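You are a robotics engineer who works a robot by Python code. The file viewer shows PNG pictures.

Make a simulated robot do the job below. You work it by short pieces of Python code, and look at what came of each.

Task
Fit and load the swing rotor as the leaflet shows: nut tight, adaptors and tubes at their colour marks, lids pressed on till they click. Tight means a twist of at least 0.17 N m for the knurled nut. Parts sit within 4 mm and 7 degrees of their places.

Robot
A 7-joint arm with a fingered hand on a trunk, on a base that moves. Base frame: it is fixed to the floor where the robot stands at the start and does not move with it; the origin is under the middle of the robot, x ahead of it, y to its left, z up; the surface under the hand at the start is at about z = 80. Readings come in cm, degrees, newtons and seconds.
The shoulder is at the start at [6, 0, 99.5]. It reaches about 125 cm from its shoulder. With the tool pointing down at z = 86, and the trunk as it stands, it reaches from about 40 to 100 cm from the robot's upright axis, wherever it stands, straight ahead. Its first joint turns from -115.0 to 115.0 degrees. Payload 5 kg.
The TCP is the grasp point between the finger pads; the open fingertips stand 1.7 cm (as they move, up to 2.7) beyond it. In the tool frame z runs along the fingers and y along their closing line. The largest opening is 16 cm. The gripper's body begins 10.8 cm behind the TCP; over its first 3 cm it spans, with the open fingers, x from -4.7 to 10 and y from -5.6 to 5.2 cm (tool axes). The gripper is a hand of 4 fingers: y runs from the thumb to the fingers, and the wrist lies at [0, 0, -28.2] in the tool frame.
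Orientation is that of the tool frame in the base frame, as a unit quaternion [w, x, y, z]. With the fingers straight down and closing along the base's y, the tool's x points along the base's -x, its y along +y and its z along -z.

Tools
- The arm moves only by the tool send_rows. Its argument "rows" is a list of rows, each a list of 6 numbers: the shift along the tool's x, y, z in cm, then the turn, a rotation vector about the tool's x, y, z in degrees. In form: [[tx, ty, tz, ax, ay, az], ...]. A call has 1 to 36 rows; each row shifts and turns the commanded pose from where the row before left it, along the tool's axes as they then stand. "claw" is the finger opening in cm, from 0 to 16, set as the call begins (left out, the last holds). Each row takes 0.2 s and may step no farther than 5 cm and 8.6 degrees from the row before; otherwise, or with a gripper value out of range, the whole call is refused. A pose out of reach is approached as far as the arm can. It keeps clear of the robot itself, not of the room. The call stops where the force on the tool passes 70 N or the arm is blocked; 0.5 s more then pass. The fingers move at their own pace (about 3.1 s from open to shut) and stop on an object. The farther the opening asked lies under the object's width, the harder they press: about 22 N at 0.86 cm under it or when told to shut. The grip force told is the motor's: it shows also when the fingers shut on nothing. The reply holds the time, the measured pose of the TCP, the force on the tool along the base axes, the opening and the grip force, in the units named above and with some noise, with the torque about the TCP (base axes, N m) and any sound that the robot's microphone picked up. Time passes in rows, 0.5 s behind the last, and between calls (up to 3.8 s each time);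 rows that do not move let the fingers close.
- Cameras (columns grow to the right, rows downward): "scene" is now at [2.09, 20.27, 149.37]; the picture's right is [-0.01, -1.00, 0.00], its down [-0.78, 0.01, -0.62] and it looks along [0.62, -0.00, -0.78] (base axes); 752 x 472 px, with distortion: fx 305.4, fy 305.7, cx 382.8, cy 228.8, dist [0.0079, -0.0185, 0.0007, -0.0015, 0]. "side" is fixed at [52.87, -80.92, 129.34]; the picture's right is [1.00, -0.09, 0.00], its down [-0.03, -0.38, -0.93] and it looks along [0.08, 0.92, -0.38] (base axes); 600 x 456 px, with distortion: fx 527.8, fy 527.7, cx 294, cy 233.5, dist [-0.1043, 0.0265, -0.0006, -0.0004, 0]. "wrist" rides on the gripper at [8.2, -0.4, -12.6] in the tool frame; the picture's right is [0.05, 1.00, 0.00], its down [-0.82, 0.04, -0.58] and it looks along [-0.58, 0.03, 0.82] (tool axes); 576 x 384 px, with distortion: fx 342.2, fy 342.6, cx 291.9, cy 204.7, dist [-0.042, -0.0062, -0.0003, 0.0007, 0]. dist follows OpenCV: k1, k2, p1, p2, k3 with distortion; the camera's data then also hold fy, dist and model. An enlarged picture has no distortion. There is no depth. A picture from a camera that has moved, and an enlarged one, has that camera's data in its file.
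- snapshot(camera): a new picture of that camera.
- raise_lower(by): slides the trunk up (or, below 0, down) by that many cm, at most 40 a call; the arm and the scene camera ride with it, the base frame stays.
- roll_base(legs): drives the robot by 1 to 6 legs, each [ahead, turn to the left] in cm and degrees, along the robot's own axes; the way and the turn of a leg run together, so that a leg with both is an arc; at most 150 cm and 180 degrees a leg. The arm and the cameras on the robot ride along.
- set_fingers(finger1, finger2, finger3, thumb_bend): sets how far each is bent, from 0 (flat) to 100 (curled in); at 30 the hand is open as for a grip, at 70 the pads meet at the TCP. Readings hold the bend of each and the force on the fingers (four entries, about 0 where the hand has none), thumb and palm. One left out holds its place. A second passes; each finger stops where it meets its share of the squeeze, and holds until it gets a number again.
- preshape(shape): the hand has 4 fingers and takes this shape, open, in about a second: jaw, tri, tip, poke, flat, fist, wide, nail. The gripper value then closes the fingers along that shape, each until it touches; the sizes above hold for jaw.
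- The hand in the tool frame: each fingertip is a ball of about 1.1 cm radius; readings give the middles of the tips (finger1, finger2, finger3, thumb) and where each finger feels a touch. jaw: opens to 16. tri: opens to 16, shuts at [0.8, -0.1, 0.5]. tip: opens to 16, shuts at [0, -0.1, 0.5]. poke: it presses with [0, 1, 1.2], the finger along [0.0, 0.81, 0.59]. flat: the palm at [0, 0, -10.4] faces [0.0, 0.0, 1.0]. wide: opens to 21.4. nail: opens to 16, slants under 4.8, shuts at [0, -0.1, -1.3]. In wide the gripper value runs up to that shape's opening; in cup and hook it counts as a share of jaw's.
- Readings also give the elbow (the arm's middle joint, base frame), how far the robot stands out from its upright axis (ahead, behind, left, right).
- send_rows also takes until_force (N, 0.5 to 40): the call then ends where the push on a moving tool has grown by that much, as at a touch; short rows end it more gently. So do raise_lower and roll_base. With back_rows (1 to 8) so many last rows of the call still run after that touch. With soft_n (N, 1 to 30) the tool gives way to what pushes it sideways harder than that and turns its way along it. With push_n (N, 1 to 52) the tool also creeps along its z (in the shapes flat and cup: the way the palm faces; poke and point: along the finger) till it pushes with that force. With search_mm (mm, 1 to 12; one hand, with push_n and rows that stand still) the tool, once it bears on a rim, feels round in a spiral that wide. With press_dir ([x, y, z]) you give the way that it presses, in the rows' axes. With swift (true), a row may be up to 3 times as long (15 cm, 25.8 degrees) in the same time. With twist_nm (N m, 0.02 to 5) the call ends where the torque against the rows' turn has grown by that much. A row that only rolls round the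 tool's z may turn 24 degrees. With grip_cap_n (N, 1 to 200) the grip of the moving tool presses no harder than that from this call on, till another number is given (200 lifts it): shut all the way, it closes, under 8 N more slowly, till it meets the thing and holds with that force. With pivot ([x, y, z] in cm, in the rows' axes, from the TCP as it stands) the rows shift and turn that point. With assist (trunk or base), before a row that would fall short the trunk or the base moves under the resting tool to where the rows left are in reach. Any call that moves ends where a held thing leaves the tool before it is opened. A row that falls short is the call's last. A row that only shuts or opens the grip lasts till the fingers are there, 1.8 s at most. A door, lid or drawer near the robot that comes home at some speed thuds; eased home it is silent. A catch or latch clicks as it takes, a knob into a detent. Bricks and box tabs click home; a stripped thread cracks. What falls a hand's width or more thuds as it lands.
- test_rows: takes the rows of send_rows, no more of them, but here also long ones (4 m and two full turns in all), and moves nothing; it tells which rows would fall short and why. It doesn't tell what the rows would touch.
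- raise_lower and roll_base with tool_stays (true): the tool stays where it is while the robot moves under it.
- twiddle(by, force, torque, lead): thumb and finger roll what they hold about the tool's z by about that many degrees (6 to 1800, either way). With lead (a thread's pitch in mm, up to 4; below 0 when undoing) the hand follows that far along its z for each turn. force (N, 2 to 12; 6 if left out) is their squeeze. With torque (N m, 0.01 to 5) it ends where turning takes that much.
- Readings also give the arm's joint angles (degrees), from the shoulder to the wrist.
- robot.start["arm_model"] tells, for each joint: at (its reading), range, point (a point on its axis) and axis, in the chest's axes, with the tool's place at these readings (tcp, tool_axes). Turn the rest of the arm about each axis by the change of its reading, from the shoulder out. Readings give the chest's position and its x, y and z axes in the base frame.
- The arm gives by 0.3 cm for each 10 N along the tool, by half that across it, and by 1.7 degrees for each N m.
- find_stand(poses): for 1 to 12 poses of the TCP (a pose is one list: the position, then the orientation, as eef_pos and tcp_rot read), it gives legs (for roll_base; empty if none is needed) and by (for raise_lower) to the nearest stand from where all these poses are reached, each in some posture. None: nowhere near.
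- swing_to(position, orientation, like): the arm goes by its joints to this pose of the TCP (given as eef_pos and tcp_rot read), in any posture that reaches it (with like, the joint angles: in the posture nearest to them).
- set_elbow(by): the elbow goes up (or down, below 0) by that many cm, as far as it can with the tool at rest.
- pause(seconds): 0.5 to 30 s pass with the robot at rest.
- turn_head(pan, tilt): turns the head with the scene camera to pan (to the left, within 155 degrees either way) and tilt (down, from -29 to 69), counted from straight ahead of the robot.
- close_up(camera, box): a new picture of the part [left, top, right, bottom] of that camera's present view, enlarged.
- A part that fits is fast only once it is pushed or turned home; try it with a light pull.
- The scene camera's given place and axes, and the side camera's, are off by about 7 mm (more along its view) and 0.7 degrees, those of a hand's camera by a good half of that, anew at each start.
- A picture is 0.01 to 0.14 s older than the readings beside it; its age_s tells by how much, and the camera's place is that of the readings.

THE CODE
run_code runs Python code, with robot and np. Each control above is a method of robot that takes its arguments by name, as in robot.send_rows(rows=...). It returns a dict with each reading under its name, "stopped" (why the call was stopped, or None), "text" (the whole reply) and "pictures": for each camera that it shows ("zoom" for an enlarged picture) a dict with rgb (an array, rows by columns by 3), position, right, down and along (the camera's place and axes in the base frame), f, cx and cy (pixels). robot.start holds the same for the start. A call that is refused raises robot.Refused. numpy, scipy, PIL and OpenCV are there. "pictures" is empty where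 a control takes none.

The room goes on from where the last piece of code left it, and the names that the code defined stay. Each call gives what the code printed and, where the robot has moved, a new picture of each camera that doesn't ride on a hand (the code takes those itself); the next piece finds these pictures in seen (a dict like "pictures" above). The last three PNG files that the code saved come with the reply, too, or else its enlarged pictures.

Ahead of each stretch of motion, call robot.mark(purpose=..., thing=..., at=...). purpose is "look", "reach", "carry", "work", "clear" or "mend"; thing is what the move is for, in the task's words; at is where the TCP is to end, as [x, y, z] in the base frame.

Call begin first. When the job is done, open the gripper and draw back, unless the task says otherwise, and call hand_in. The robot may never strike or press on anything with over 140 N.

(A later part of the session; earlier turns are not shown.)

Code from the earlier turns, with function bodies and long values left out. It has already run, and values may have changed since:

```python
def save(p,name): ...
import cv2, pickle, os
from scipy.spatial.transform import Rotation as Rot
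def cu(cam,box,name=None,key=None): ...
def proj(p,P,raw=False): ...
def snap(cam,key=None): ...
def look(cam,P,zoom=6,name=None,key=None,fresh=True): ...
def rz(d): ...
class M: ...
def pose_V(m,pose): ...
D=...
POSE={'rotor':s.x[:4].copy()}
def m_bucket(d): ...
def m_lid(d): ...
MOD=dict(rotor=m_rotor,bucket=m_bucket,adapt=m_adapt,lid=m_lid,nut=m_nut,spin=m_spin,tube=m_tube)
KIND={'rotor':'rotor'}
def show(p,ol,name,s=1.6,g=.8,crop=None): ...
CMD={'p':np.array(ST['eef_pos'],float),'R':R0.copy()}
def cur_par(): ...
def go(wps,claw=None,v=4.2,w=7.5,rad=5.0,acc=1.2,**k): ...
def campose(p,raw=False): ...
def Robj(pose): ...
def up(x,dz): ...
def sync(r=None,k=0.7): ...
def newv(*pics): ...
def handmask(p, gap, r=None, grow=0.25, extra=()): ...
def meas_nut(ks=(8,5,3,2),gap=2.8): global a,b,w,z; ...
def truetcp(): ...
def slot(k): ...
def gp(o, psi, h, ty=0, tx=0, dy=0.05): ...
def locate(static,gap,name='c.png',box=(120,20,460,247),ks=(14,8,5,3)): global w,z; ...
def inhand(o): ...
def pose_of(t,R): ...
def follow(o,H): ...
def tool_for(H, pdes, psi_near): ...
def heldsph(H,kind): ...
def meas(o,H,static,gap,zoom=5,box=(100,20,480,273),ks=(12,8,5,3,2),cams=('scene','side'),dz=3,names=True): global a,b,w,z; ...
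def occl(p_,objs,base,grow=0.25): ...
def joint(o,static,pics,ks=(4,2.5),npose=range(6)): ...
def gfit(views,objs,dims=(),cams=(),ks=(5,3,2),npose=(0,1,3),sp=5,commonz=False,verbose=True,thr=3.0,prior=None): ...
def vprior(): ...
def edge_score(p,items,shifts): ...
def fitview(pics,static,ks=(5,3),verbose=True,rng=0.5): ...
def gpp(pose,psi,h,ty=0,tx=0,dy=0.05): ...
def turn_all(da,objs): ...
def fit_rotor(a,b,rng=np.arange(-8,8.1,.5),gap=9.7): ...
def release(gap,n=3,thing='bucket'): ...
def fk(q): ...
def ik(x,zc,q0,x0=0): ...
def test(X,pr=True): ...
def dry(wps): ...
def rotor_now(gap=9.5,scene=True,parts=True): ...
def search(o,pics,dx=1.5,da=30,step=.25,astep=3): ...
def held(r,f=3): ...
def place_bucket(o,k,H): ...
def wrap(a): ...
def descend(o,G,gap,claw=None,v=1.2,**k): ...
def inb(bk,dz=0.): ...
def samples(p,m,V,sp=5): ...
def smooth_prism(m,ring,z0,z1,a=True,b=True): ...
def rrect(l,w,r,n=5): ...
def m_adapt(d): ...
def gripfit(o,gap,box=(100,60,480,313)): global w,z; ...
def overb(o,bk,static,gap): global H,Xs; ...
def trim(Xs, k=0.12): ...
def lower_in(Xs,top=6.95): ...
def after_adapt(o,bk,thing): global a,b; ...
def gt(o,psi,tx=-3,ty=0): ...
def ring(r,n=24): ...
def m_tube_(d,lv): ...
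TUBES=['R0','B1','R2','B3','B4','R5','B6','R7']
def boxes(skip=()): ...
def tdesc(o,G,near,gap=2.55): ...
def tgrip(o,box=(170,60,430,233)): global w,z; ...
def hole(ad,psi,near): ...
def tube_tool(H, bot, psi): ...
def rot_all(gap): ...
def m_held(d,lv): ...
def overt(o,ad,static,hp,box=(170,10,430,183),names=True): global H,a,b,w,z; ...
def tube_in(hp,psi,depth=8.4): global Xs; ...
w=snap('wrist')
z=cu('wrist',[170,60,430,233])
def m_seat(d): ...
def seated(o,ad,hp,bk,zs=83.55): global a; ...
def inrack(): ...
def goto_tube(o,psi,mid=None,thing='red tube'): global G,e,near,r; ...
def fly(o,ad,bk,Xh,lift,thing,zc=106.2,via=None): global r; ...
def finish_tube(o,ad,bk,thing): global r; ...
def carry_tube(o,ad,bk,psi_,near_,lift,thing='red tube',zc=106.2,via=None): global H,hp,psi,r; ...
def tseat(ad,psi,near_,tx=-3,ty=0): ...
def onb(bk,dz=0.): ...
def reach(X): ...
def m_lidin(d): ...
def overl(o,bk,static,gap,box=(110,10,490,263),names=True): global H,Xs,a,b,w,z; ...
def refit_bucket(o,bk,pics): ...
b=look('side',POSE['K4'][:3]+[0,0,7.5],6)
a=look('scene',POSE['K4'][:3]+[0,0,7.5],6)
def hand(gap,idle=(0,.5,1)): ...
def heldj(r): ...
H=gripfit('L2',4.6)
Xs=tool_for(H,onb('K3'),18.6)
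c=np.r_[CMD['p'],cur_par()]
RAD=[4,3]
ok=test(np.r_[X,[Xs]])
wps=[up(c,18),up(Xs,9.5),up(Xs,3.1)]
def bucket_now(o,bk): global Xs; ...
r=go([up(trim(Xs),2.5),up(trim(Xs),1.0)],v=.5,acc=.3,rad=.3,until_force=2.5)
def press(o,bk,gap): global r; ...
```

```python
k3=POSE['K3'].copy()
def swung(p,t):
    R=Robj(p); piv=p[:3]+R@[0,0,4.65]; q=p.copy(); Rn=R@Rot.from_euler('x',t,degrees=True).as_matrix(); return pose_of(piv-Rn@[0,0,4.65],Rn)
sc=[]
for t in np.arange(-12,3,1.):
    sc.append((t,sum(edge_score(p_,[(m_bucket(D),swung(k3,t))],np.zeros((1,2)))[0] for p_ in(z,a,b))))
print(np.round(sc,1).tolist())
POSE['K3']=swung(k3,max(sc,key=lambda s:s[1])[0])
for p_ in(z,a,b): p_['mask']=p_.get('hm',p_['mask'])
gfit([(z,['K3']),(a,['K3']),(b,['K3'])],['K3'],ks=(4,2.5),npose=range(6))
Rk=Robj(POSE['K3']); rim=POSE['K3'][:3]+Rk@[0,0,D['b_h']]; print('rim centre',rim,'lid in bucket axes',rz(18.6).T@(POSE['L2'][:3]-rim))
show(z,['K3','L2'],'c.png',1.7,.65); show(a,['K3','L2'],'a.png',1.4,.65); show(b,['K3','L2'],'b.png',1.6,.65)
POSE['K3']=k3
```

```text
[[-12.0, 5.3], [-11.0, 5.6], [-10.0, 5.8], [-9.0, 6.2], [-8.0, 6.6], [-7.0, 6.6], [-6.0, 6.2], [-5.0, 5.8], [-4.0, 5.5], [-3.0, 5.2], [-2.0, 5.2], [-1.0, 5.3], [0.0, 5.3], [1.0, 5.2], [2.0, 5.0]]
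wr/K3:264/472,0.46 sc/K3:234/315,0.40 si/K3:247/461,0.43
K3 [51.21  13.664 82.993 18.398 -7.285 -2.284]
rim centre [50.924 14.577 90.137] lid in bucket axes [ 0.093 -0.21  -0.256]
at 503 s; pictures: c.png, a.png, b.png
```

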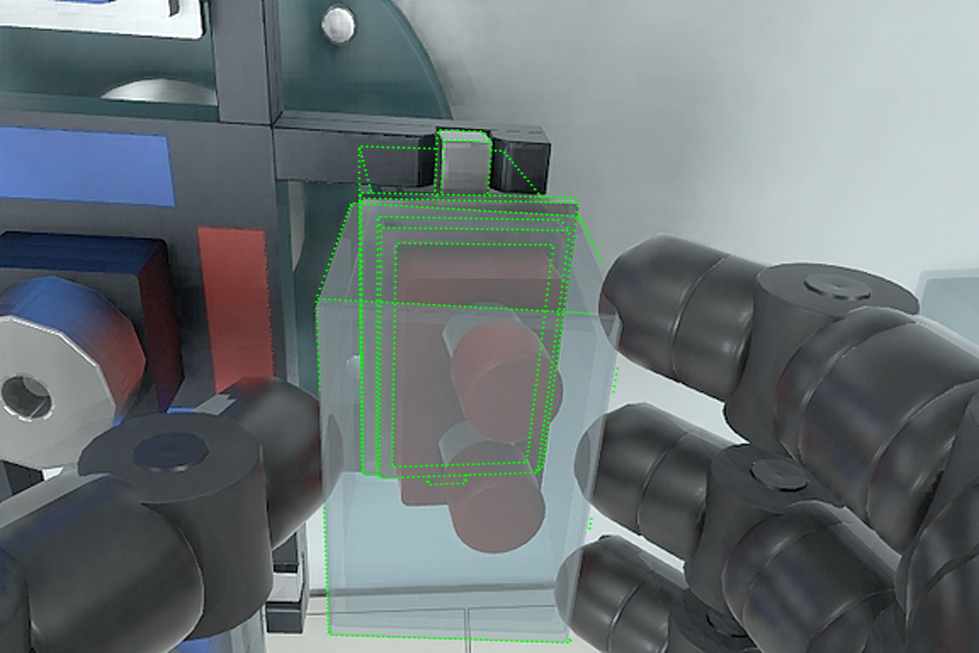

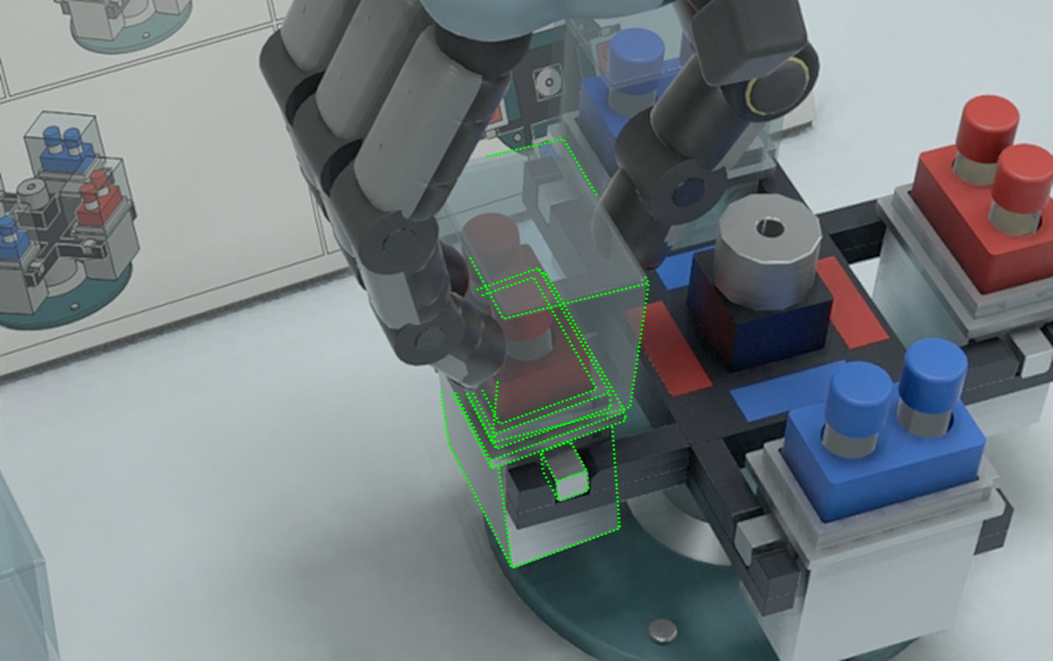

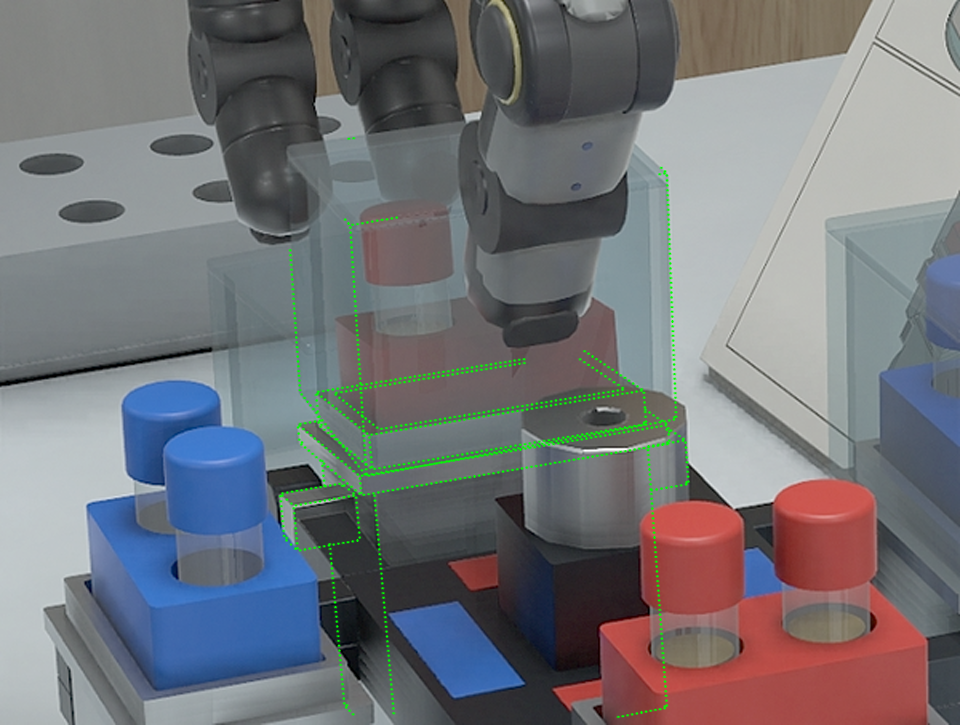

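```python
X=np.r_[CMD['p'],cur_par()]
robot.mark(purpose='mend',thing='lid',at=[float(v) for v in up(X,0.6)[:3]])
r=go([up(X,1.0),up(X,0.6)],v=.3,acc=.3,rad=.01)
overl('L2','K3',['rotor','AB2','nut','K3'],4.6,names=False); bucket_now('L2','K3')
z2=cu('wrist',[225,65,375,165]); z2['vid']=z['vid']
a2=look('scene',POSE['L2'][:3]+[0,0,.5],10); a2['vid']=a['vid']
def enh(p,name,ol=None,s=1.7):
    q=dict(p); q.pop('mask',None); g=p['rgb'].astype(float); lo,hi=np.percentile(g,[2,98]); q['rgb']=np.clip((g-lo)/(hi-lo)*255,0,255).astype(np.uint8)
    if ol: show(q,ol,name,s,.8)
    else: save(cv2.resize(q['rgb'],None,fx=s,fy=s,interpolation=cv2.INTER_CUBIC),name)
enh(z2,'a.png'); enh(z2,'b.png',['L2','K3']); enh(z,'c.png',['L2'],2.0)
```

```text
t 503.9 pos [50.98, 14.22, 95.21] dcmd [-0.03 -0.08 -0.04] drot [ 0.3 -0.3  0.1] F [-0.1, 0.1, 0.0] T [-0.02, -0.01, -0.02] gap 4.24 grip 8.8 ff [2.8, 2.8, 3.1, 0.0, 8.7, 0.1] stop None
   > touch: [[2.98, 2.22, 0.69], [0.04, 2.33, 0.61], [-2.94, 2.33, 0.57], [-0.03, -2.3, 0.43]]
   > joints allow a turn about the tool's z of: [270.0, -80.0]
wr/rotor:542/635,0.34 wr/AB2:25/25,0.13 wr/nut:49/50,0.43 wr/K3:22/32,0.46 wr/rotor:502/561,0.36 wr/AB2:0/0,0.00 wr/nut:53/54,0.90 wr/K3:36/53,0.46
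view cor [ 0.004 -0.173 -0.062  0.001  0.015 -0.056]
true [50.938 14.262 95.191] cmd [51.008 14.299 95.246]
wr/L2:131/138,0.34 sc/L2:92/109,0.82 si/L2:74/147,0.82
L2 [51.083 14.341 90.347 18.714  0.458 -1.139]
pred [51.008 14.371 90.425 18.514  1.062 -0.603]
wr/L2:91/93,0.24 wr/rotor:557/650,0.34 wr/AB2:25/25,0.23 wr/nut:49/50,0.36 wr/K3:55/66,0.66 wr/L2:137/138,0.34 wr/rotor:525/584,0.35 wr/AB2:0/0,0.00 wr/nut:53/54,0.80 wr/K3:86/106,0.99 si/L2:82/147,0.90 si/rotor:392/777,0.62 si/AB2:115/145,0.84 si/nut:39/45,0.38 si/K3:175/285,0.54 sc/L2:93/108,0.80 sc/rotor:644/953,0.39 sc/AB2:93/197,0.50 sc/nut:58/58,0.45 sc/K3:156/177,0.56
L2 [51.08  14.336 90.331 18.831  0.44  -1.169]
{'v100': array([ 0.011, -0.193, -0.061, -0.025,  0.008, -0.105]), 'v100s': array([ 0.01 ,  0.004,  0.003, -0.01 , -0.   , -0.007])}
now [50.927 14.263 95.183] [18.77  -1.913  0.695] Xs [50.925 14.234 94.282 18.482 -1.872  1.944] bucket [50.979 14.268 82.931 18.564  0.063  0.041]
wr/K3:78/99,0.39 si/K3:164/285,0.41 sc/K3:149/177,0.43
K3 [51.005 14.28  82.931 18.476  0.063  0.041]
off [0.075 0.056 0.903 0.355] tilt [ 0.44  -1.169]
at 504 s; pictures: scene, side, a.png, b.png, c.png
```

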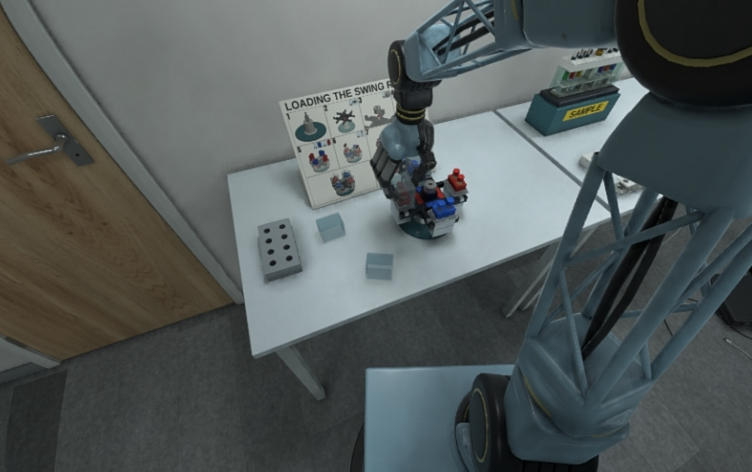

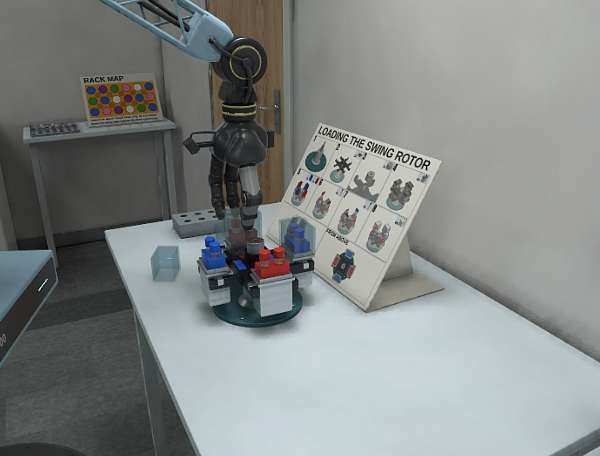

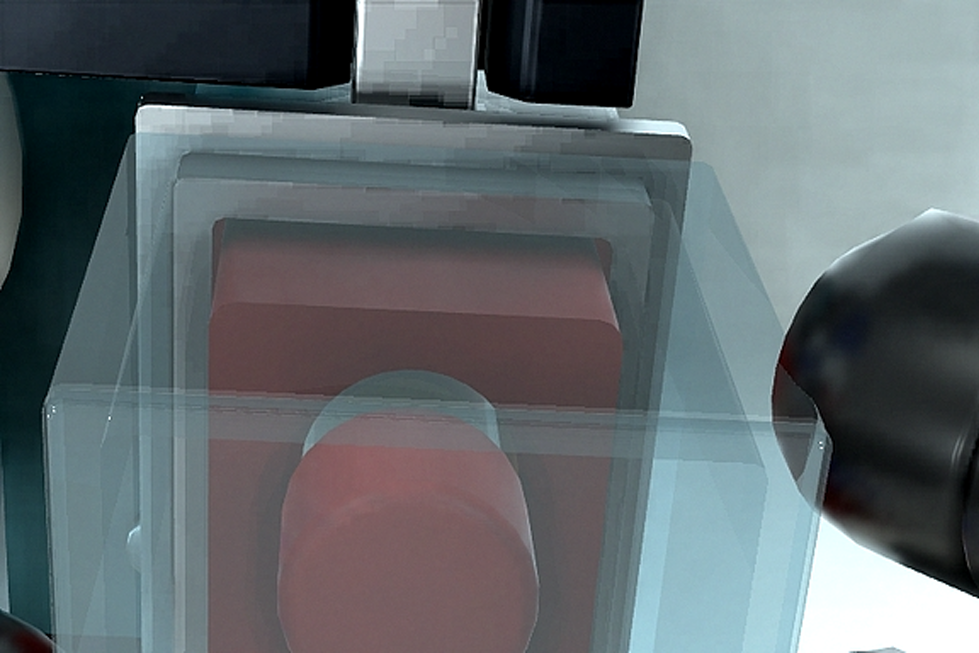

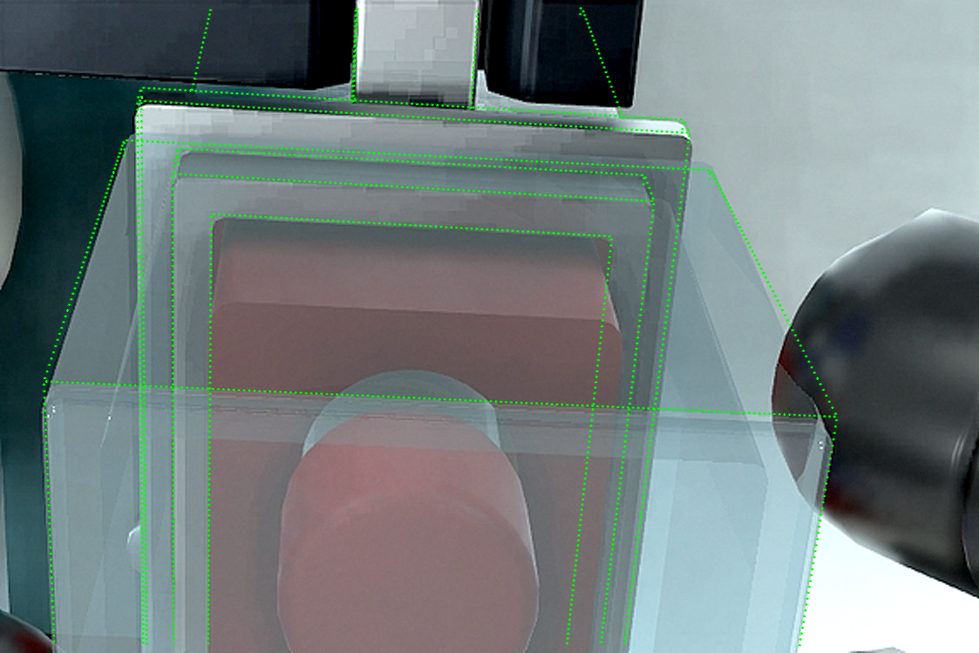

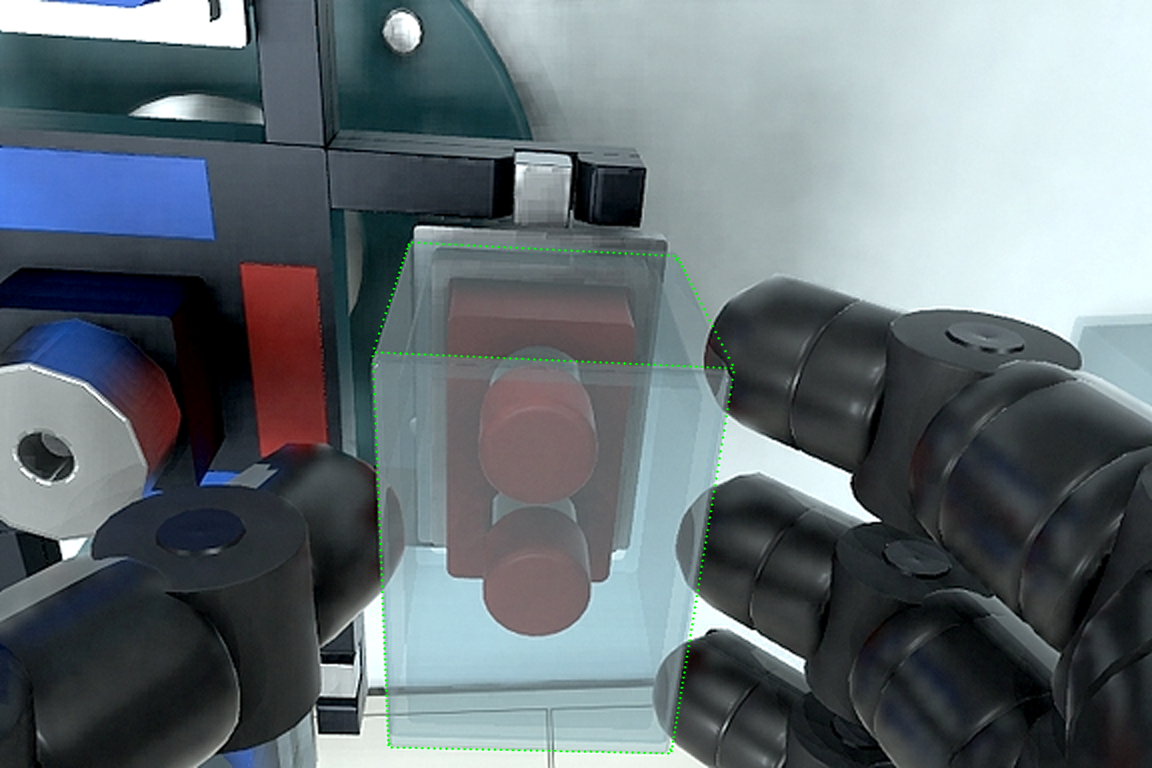

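```python
b2=look('side',POSE['L2'][:3]+[0,0,1.5],11); a2=look('scene',POSE['L2'][:3]+[0,0,1.5],13); a2['vid']=a['vid']
enh(b2,'a.png',None,1.7); enh(b2,'b.png',['L2','K3'],1.7); enh(a2,'c.png',['L2','K3'],1.5)
```

```text
at 504 s; pictures: a.png, b.png, c.png
```

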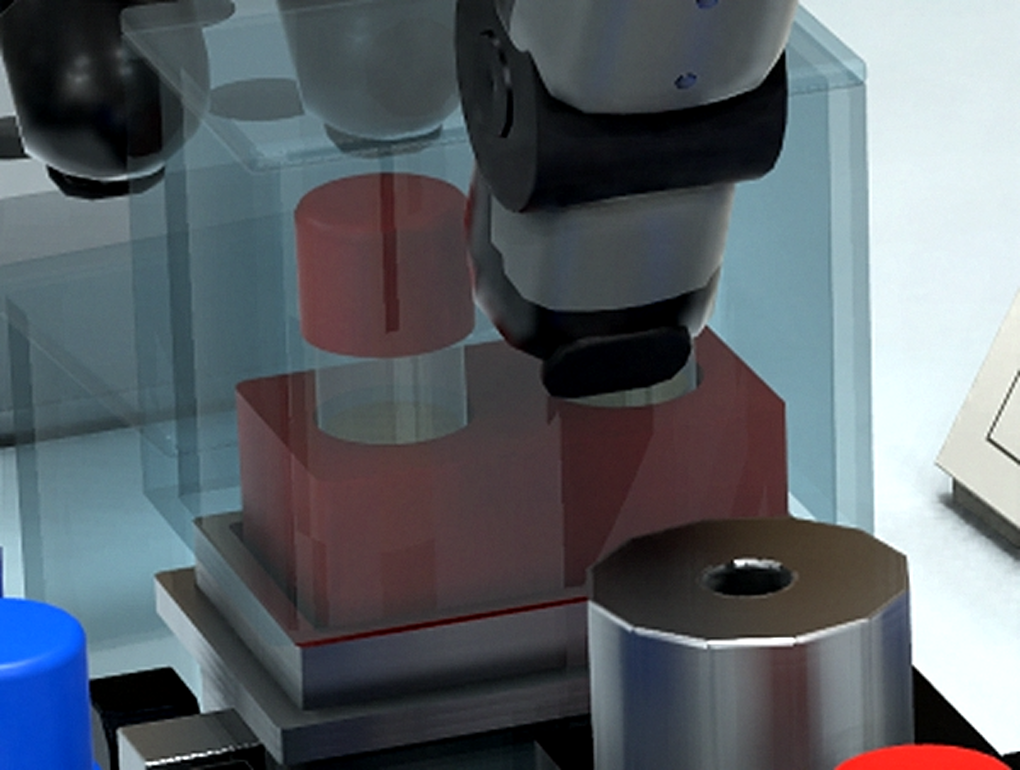

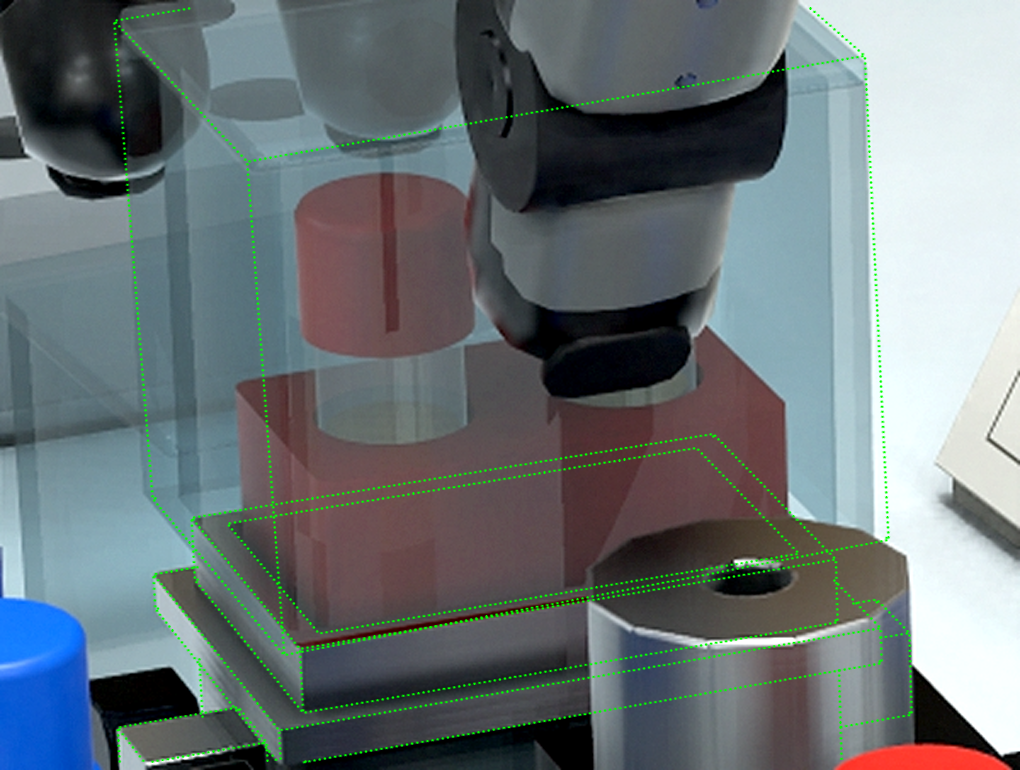

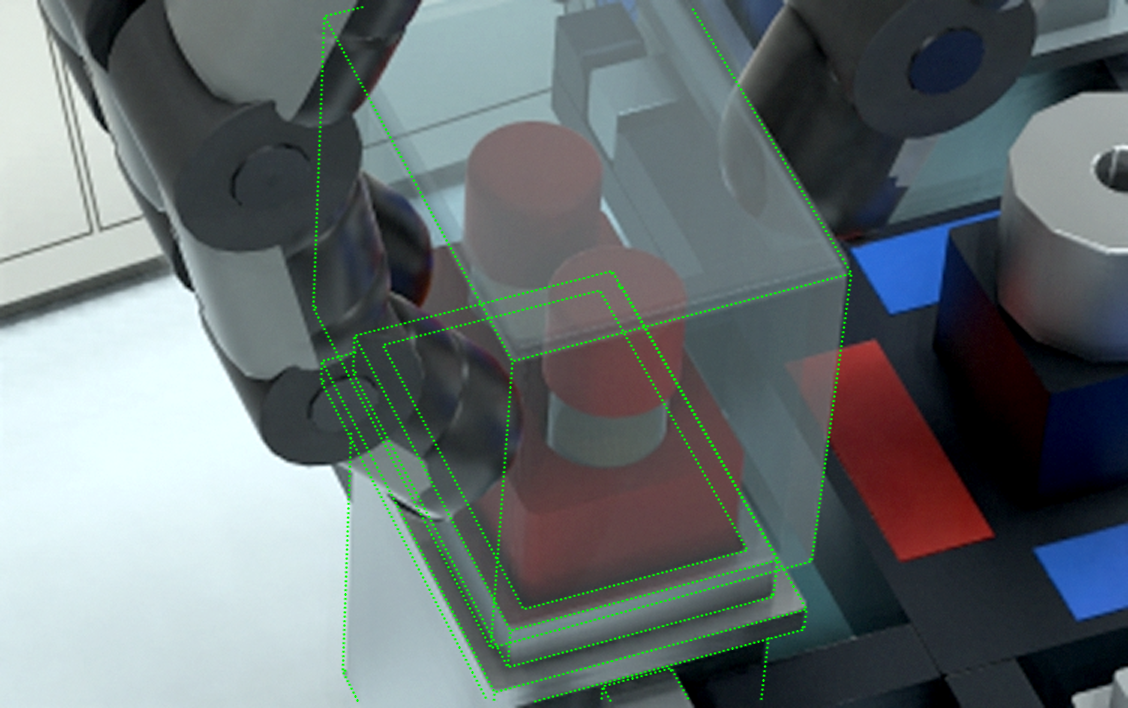

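```python
from scipy.spatial import ConvexHull
def lid_pts(l,w_,h,r):
    P=[]; an=np.radians([0,30,60,90])
    for sx in(1,-1):
        for sy in(1,-1):
            for t in an:
                P.append([sx*(l-r+r*np.cos(t)),sy*(w_-r+r*np.sin(t)),0])
                for e in an[:-1]: P.append([sx*(l-r+r*np.cos(t)*np.cos(e)),sy*(w_-r+r*np.sin(t)*np.cos(e)),h-r+r*np.sin(e)])
            P.append([sx*(l-r),sy*(w_-r),h])
    return np.array(P)
P0=lid_pts(3.3,2.3,5.4,.3); hull=ConvexHull(P0); ED={}
for s_,eq in zip(hull.simplices,hull.equations):
    for i in range(3): ED.setdefault(tuple(sorted((s_[i],s_[(i+1)%3]))),[]).append((s_[(i+2)%3],eq[:3]))
LE=[(k,v[0][0],v[1][0]) for k,v in ED.items() if v[0][1]@v[1][1]<0.9999]
def m_lid2(d):
    m=M(); m.V=lid_pts(d['l_l'],d['l_w'],d['l_h'],d['l_r']).tolist(); m.E=[k for k,_,_ in LE]; m.SIL={i:(p,q) for i,(k,p,q) in enumerate(LE)}
    m.S=[]; return m.done()
D['l_r']=0.1; MOD['lid0']=m_lid; MOD['lid']=m_lid2
v1=look('side',POSE['L1'][:3]+[0,0,2.7],8); v2=look('scene',POSE['L1'][:3]+[0,0,2.7],10); v3=look('scene',POSE['L3'][:3]+[0,0,2.7],10); v4=look('side',POSE['L4'][:3]+[0,0,2.7],8)
for p_ in(v1,v2,v3,v4): handmask(p_,4.6)
gfit([(v1,['L1']),(v2,['L1']),(v3,['L3']),(v4,['L4'])],['L1','L3'],dims=['l_l','l_w','l_h'],ks=(4,3,2),npose=(0,1,3),thr=1.5)
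print({k:round(D[k],3) for k in D if k.startswith('l_')})
enh(v1,'a.png',['L1'],1.6); enh(v2,'b.png',['L1'],1.4); enh(v3,'c.png',['L3'],1.4)
```

```text
si/L1:183/183,0.36 sc/L1:205/205,0.30 sc/L3:191/191,0.13 si/L4:167/210,0.57
L1 [34.784 20.293 79.906 84.919  0.     0.   ]
L3 [ 47.436  33.456  79.906 -66.328   0.      0.   ]
{'l_l': np.float64(3.286), 'l_w': np.float64(2.307), 'l_h': np.float64(5.407), 'l_t': 0.3, 'l_t2': np.float64(0.293), 'l_r': 0.1}
at 504 s; pictures: a.png, b.png, c.png
```

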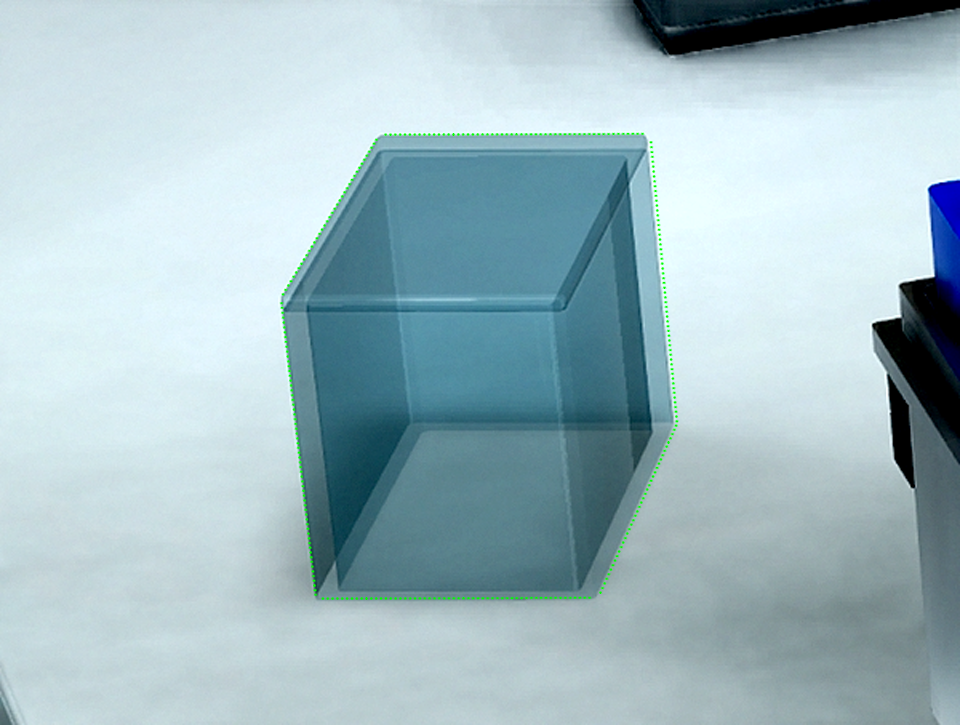

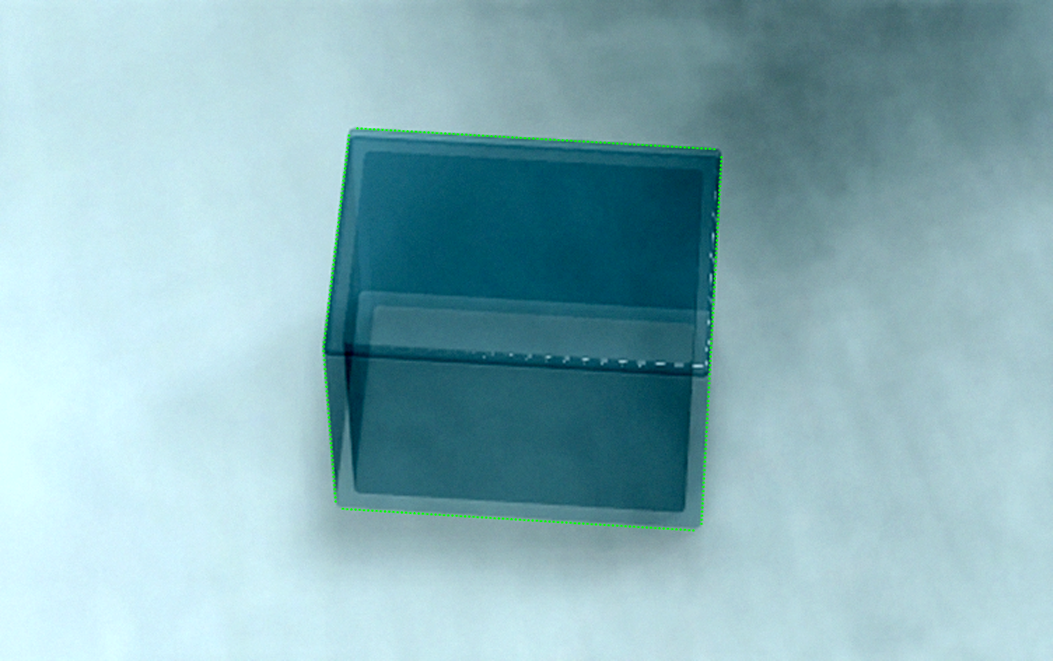

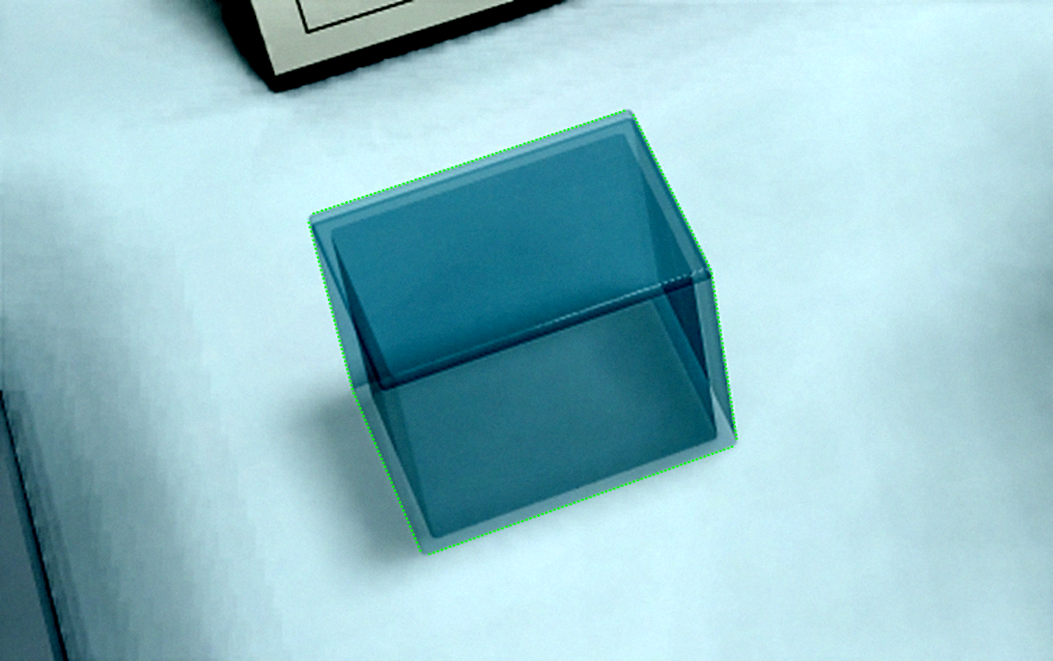

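```python
def front_mask(p,o,base):
    # hide what stands between the camera and the part
    mk=base.astype(np.uint8); t=campose(p)[1]; d0=np.linalg.norm(POSE[o][:3]+[0,0,2.5]-t)
    for k in ['nut']+[k for k in TUBES]+[k for k in('L1','L2','L3','L4') if k!=o]:
        if np.linalg.norm(POSE[k][:2]-POSE[o][:2])<3 or POSE[k][2]<82: continue
        V=pose_V(MOD[KIND[k]](D),POSE[k])
        if KIND[k]=='seat': V=np.r_[V,V-[0,0,1.5]]
        if np.linalg.norm(V.mean(0)-t)>d0-2: continue
        q=proj(p,V)
        if np.abs(q).max()>1e4: continue
        hull=cv2.convexHull(q.astype(np.int32)); cv2.fillConvexPoly(mk,hull,0); cv2.polylines(mk,[hull],True,0,5)
    return mk>0
def fine(o,bk,static,gap,names=True,fitb=True):
    global H,Xs,w,z,a,b
    w=snap('wrist'); z=cu('wrist',[130,25,450,238]); follow(o,H)
    for p_ in(w,z):
        handmask(p_,gap); p_['hm']=p_['mask'].copy(); q=proj(p_,pose_V(MOD['lid'](D),POSE[o])); mk=p_['mask'].astype(np.uint8)
        hull=cv2.convexHull(q.astype(np.int32)); cv2.fillConvexPoly(mk,hull,0); cv2.polylines(mk,[hull],True,0,int(p_['f']*0.02)); p_['mask']=mk>0
    fitview([w,z],static,verbose=False); CMD['p']=truetcp()[0]; follow(o,H); pred=POSE[o].copy()
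    P=POSE[o][:3]+[0,0,1.8]; a=look('scene',P,9); b=look('side',P,8)
    zl=dict(z); zl.pop('mask'); V=[(zl,[o])]; VB=[]
    for p_ in(a,b):
        handmask(p_,gap,grow=.1); p_['mask']=front_mask(p_,o,p_['mask']); V.append((p_,[o]))
    gfit(V,[o],ks=(6,4,2.5,2),npose=range(6),thr=1.5,sp=4)
    if fitb:
        zb=dict(z); zb['mask']=z['hm']
        gfit([(zb,[bk]),(a,[bk]),(b,[bk])],[bk],ks=(3,2),npose=(0,1,3))
    H=inhand(o); Xs=tool_for(H,onb(bk),CMD['psi']); d=POSE[o][:3]-onb(bk)[:3]
    print('pred',pred); print('off along/across/up',rz(POSE[bk][3]).T@d,'yaw',(POSE[o][3]-POSE[bk][3]+90)%180-90,'tilt',POSE[o][4:])
    if names: enh(z,'c.png',[o,bk],1.9); enh(b,'b.png',[o,bk],1.6); enh(a,'a.png',[o,bk],1.4)
POSE['L2']=np.array([51.0,14.31,90.38,18.8,0.2,-0.2]); H=inhand('L2')
fine('L2','K3',['rotor','nut'],4.6)
```

```text
view cor [-0.004 -0.177 -0.055  0.011  0.018 -0.064]
wr/L2:142/165,0.48 sc/L2:106/132,1.35 si/L2:144/144,0.20
L2 [50.961 14.372 90.357 18.676  0.836  0.462]
wr/K3:339/497,0.43 sc/K3:281/450,1.03 si/K3:240/391,0.54
K3 [51.026 14.276 82.931 18.369  0.063  0.041]
pred [51.013 14.301 90.378 18.8    0.2   -0.2  ]
off along/across/up [-0.032  0.112  0.93 ] yaw 0.30746905067393016 tilt [0.836 0.462]
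at 504 s; pictures: c.png, b.png, a.png
```

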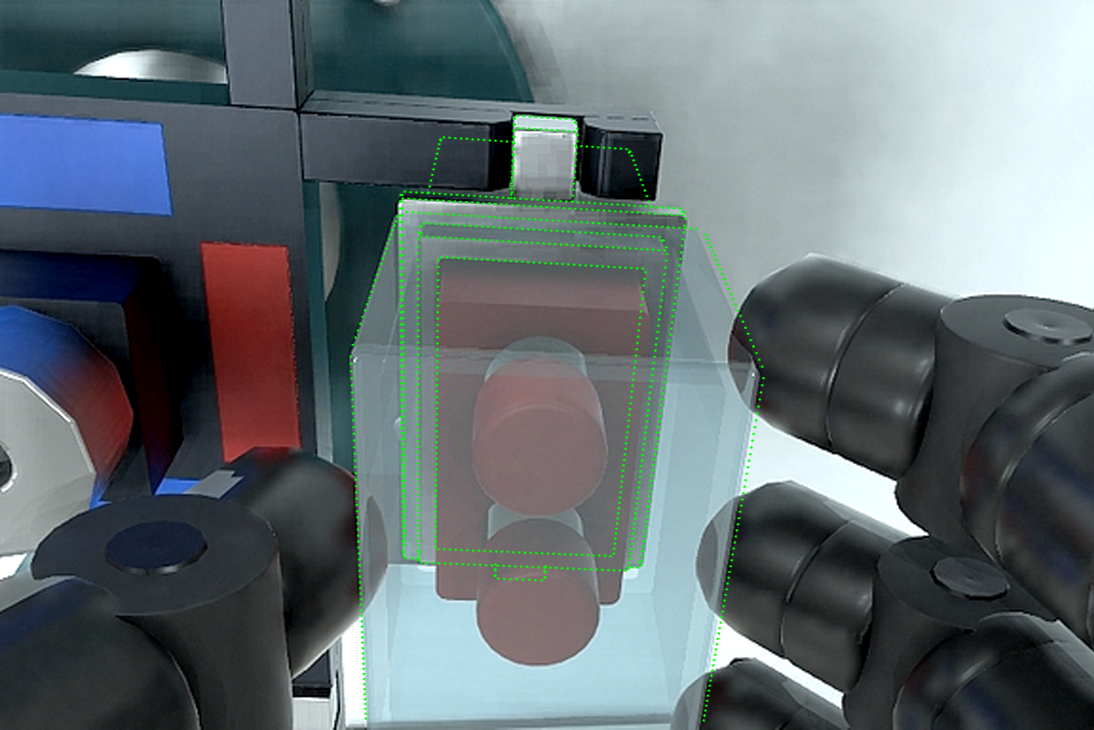

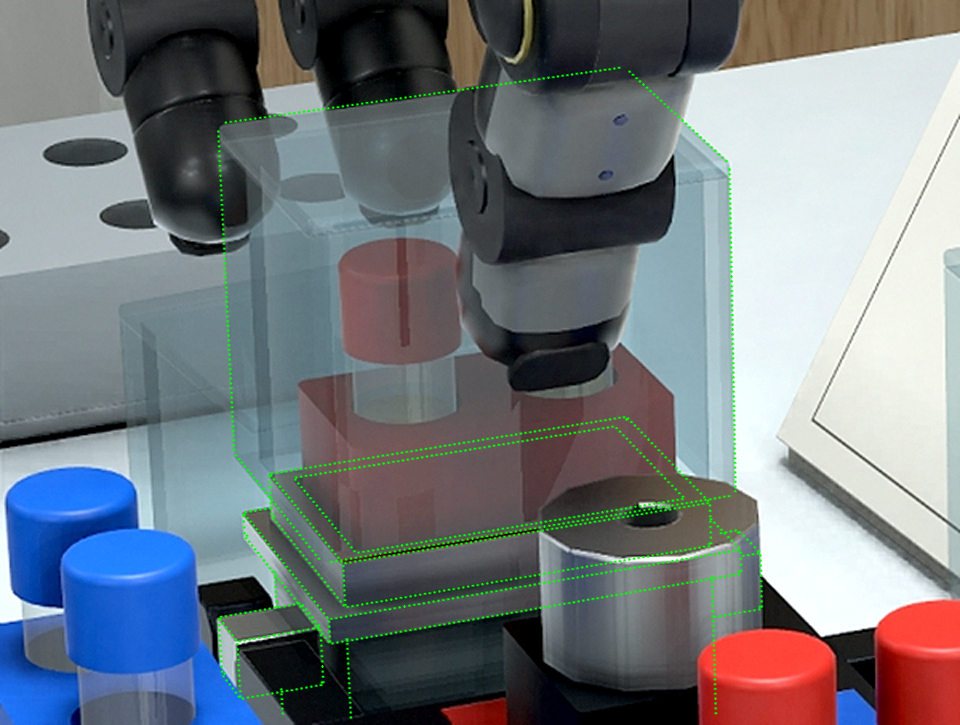

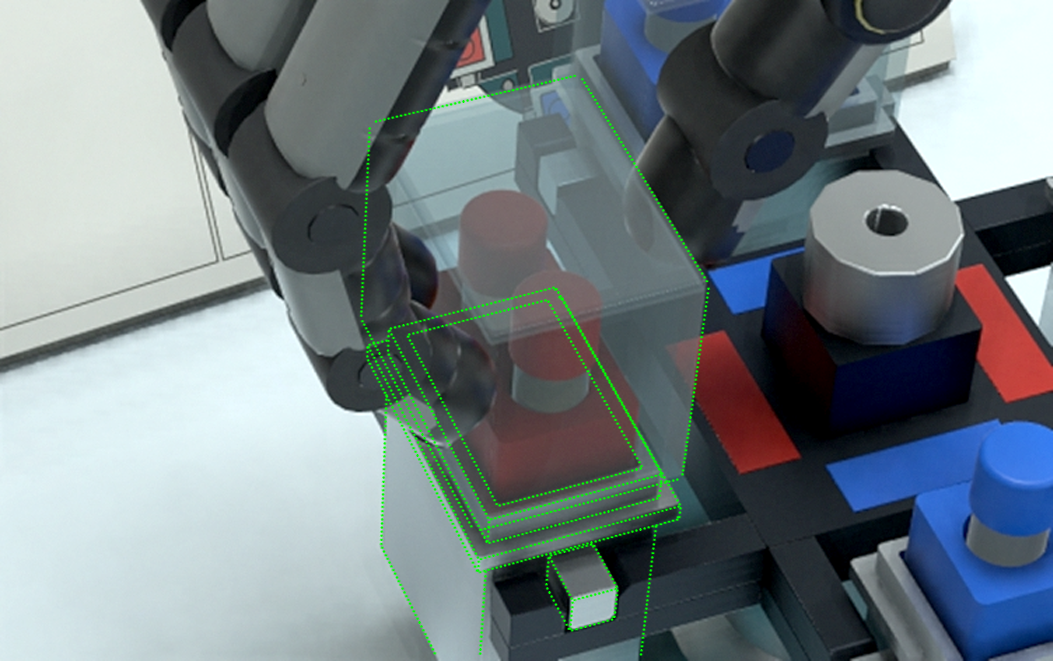

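```python
X=up(trim(Xs,0.03),0.88); print(X-np.r_[CMD['p'],cur_par()])
r=go([X],v=.15,acc=.2,until_force=2.5)
fine('L2','K3',['rotor','nut'],4.6)
z2=cu('wrist',[225,65,375,165]); z2['vid']=z['vid']; enh(z2,'a.png',['L2','K3'])
```

```text
[ 0.013 -0.013 -0.049 -0.31   0.94  -0.168]
t 504.6 pos [51.0, 14.12, 95.18] dcmd [ 0.05 -0.12  0.05] drot [-0.2 -0.1 -0. ] F [-0.4, -0.7, 0.1] T [-0.01, -0.02, -0.01] gap 4.24 grip 9.2 ff [2.9, 2.7, 3.0, 0.1, 8.6, 0.0] stop None
   > touch: [[3.02, 2.37, 0.46], [-0.03, 2.31, 0.62], [-3.01, 2.31, 0.63], [0.08, -2.27, 0.4]]
   > joints allow a turn about the tool's z of: [260.0, -80.0]
view cor [ 0.027 -0.24  -0.129  0.007  0.003 -0.014]
wr/L2:148/166,0.74 sc/L2:88/136,0.78 si/L2:142/144,0.17
L2 [51.    14.168 90.325 17.815 -0.156  0.019]
wr/K3:325/460,0.42 sc/K3:285/450,0.73 si/K3:233/393,0.59
K3 [51.027 14.266 82.931 18.417  0.063  0.041]
pred [51.023 14.211 90.365 18.369  0.     0.   ]
off along/across/up [-0.057 -0.084  0.898] yaw -0.6019491490381199 tilt [-0.156  0.019]
at 505 s; pictures: scene, side, c.png, b.png, a.png
```

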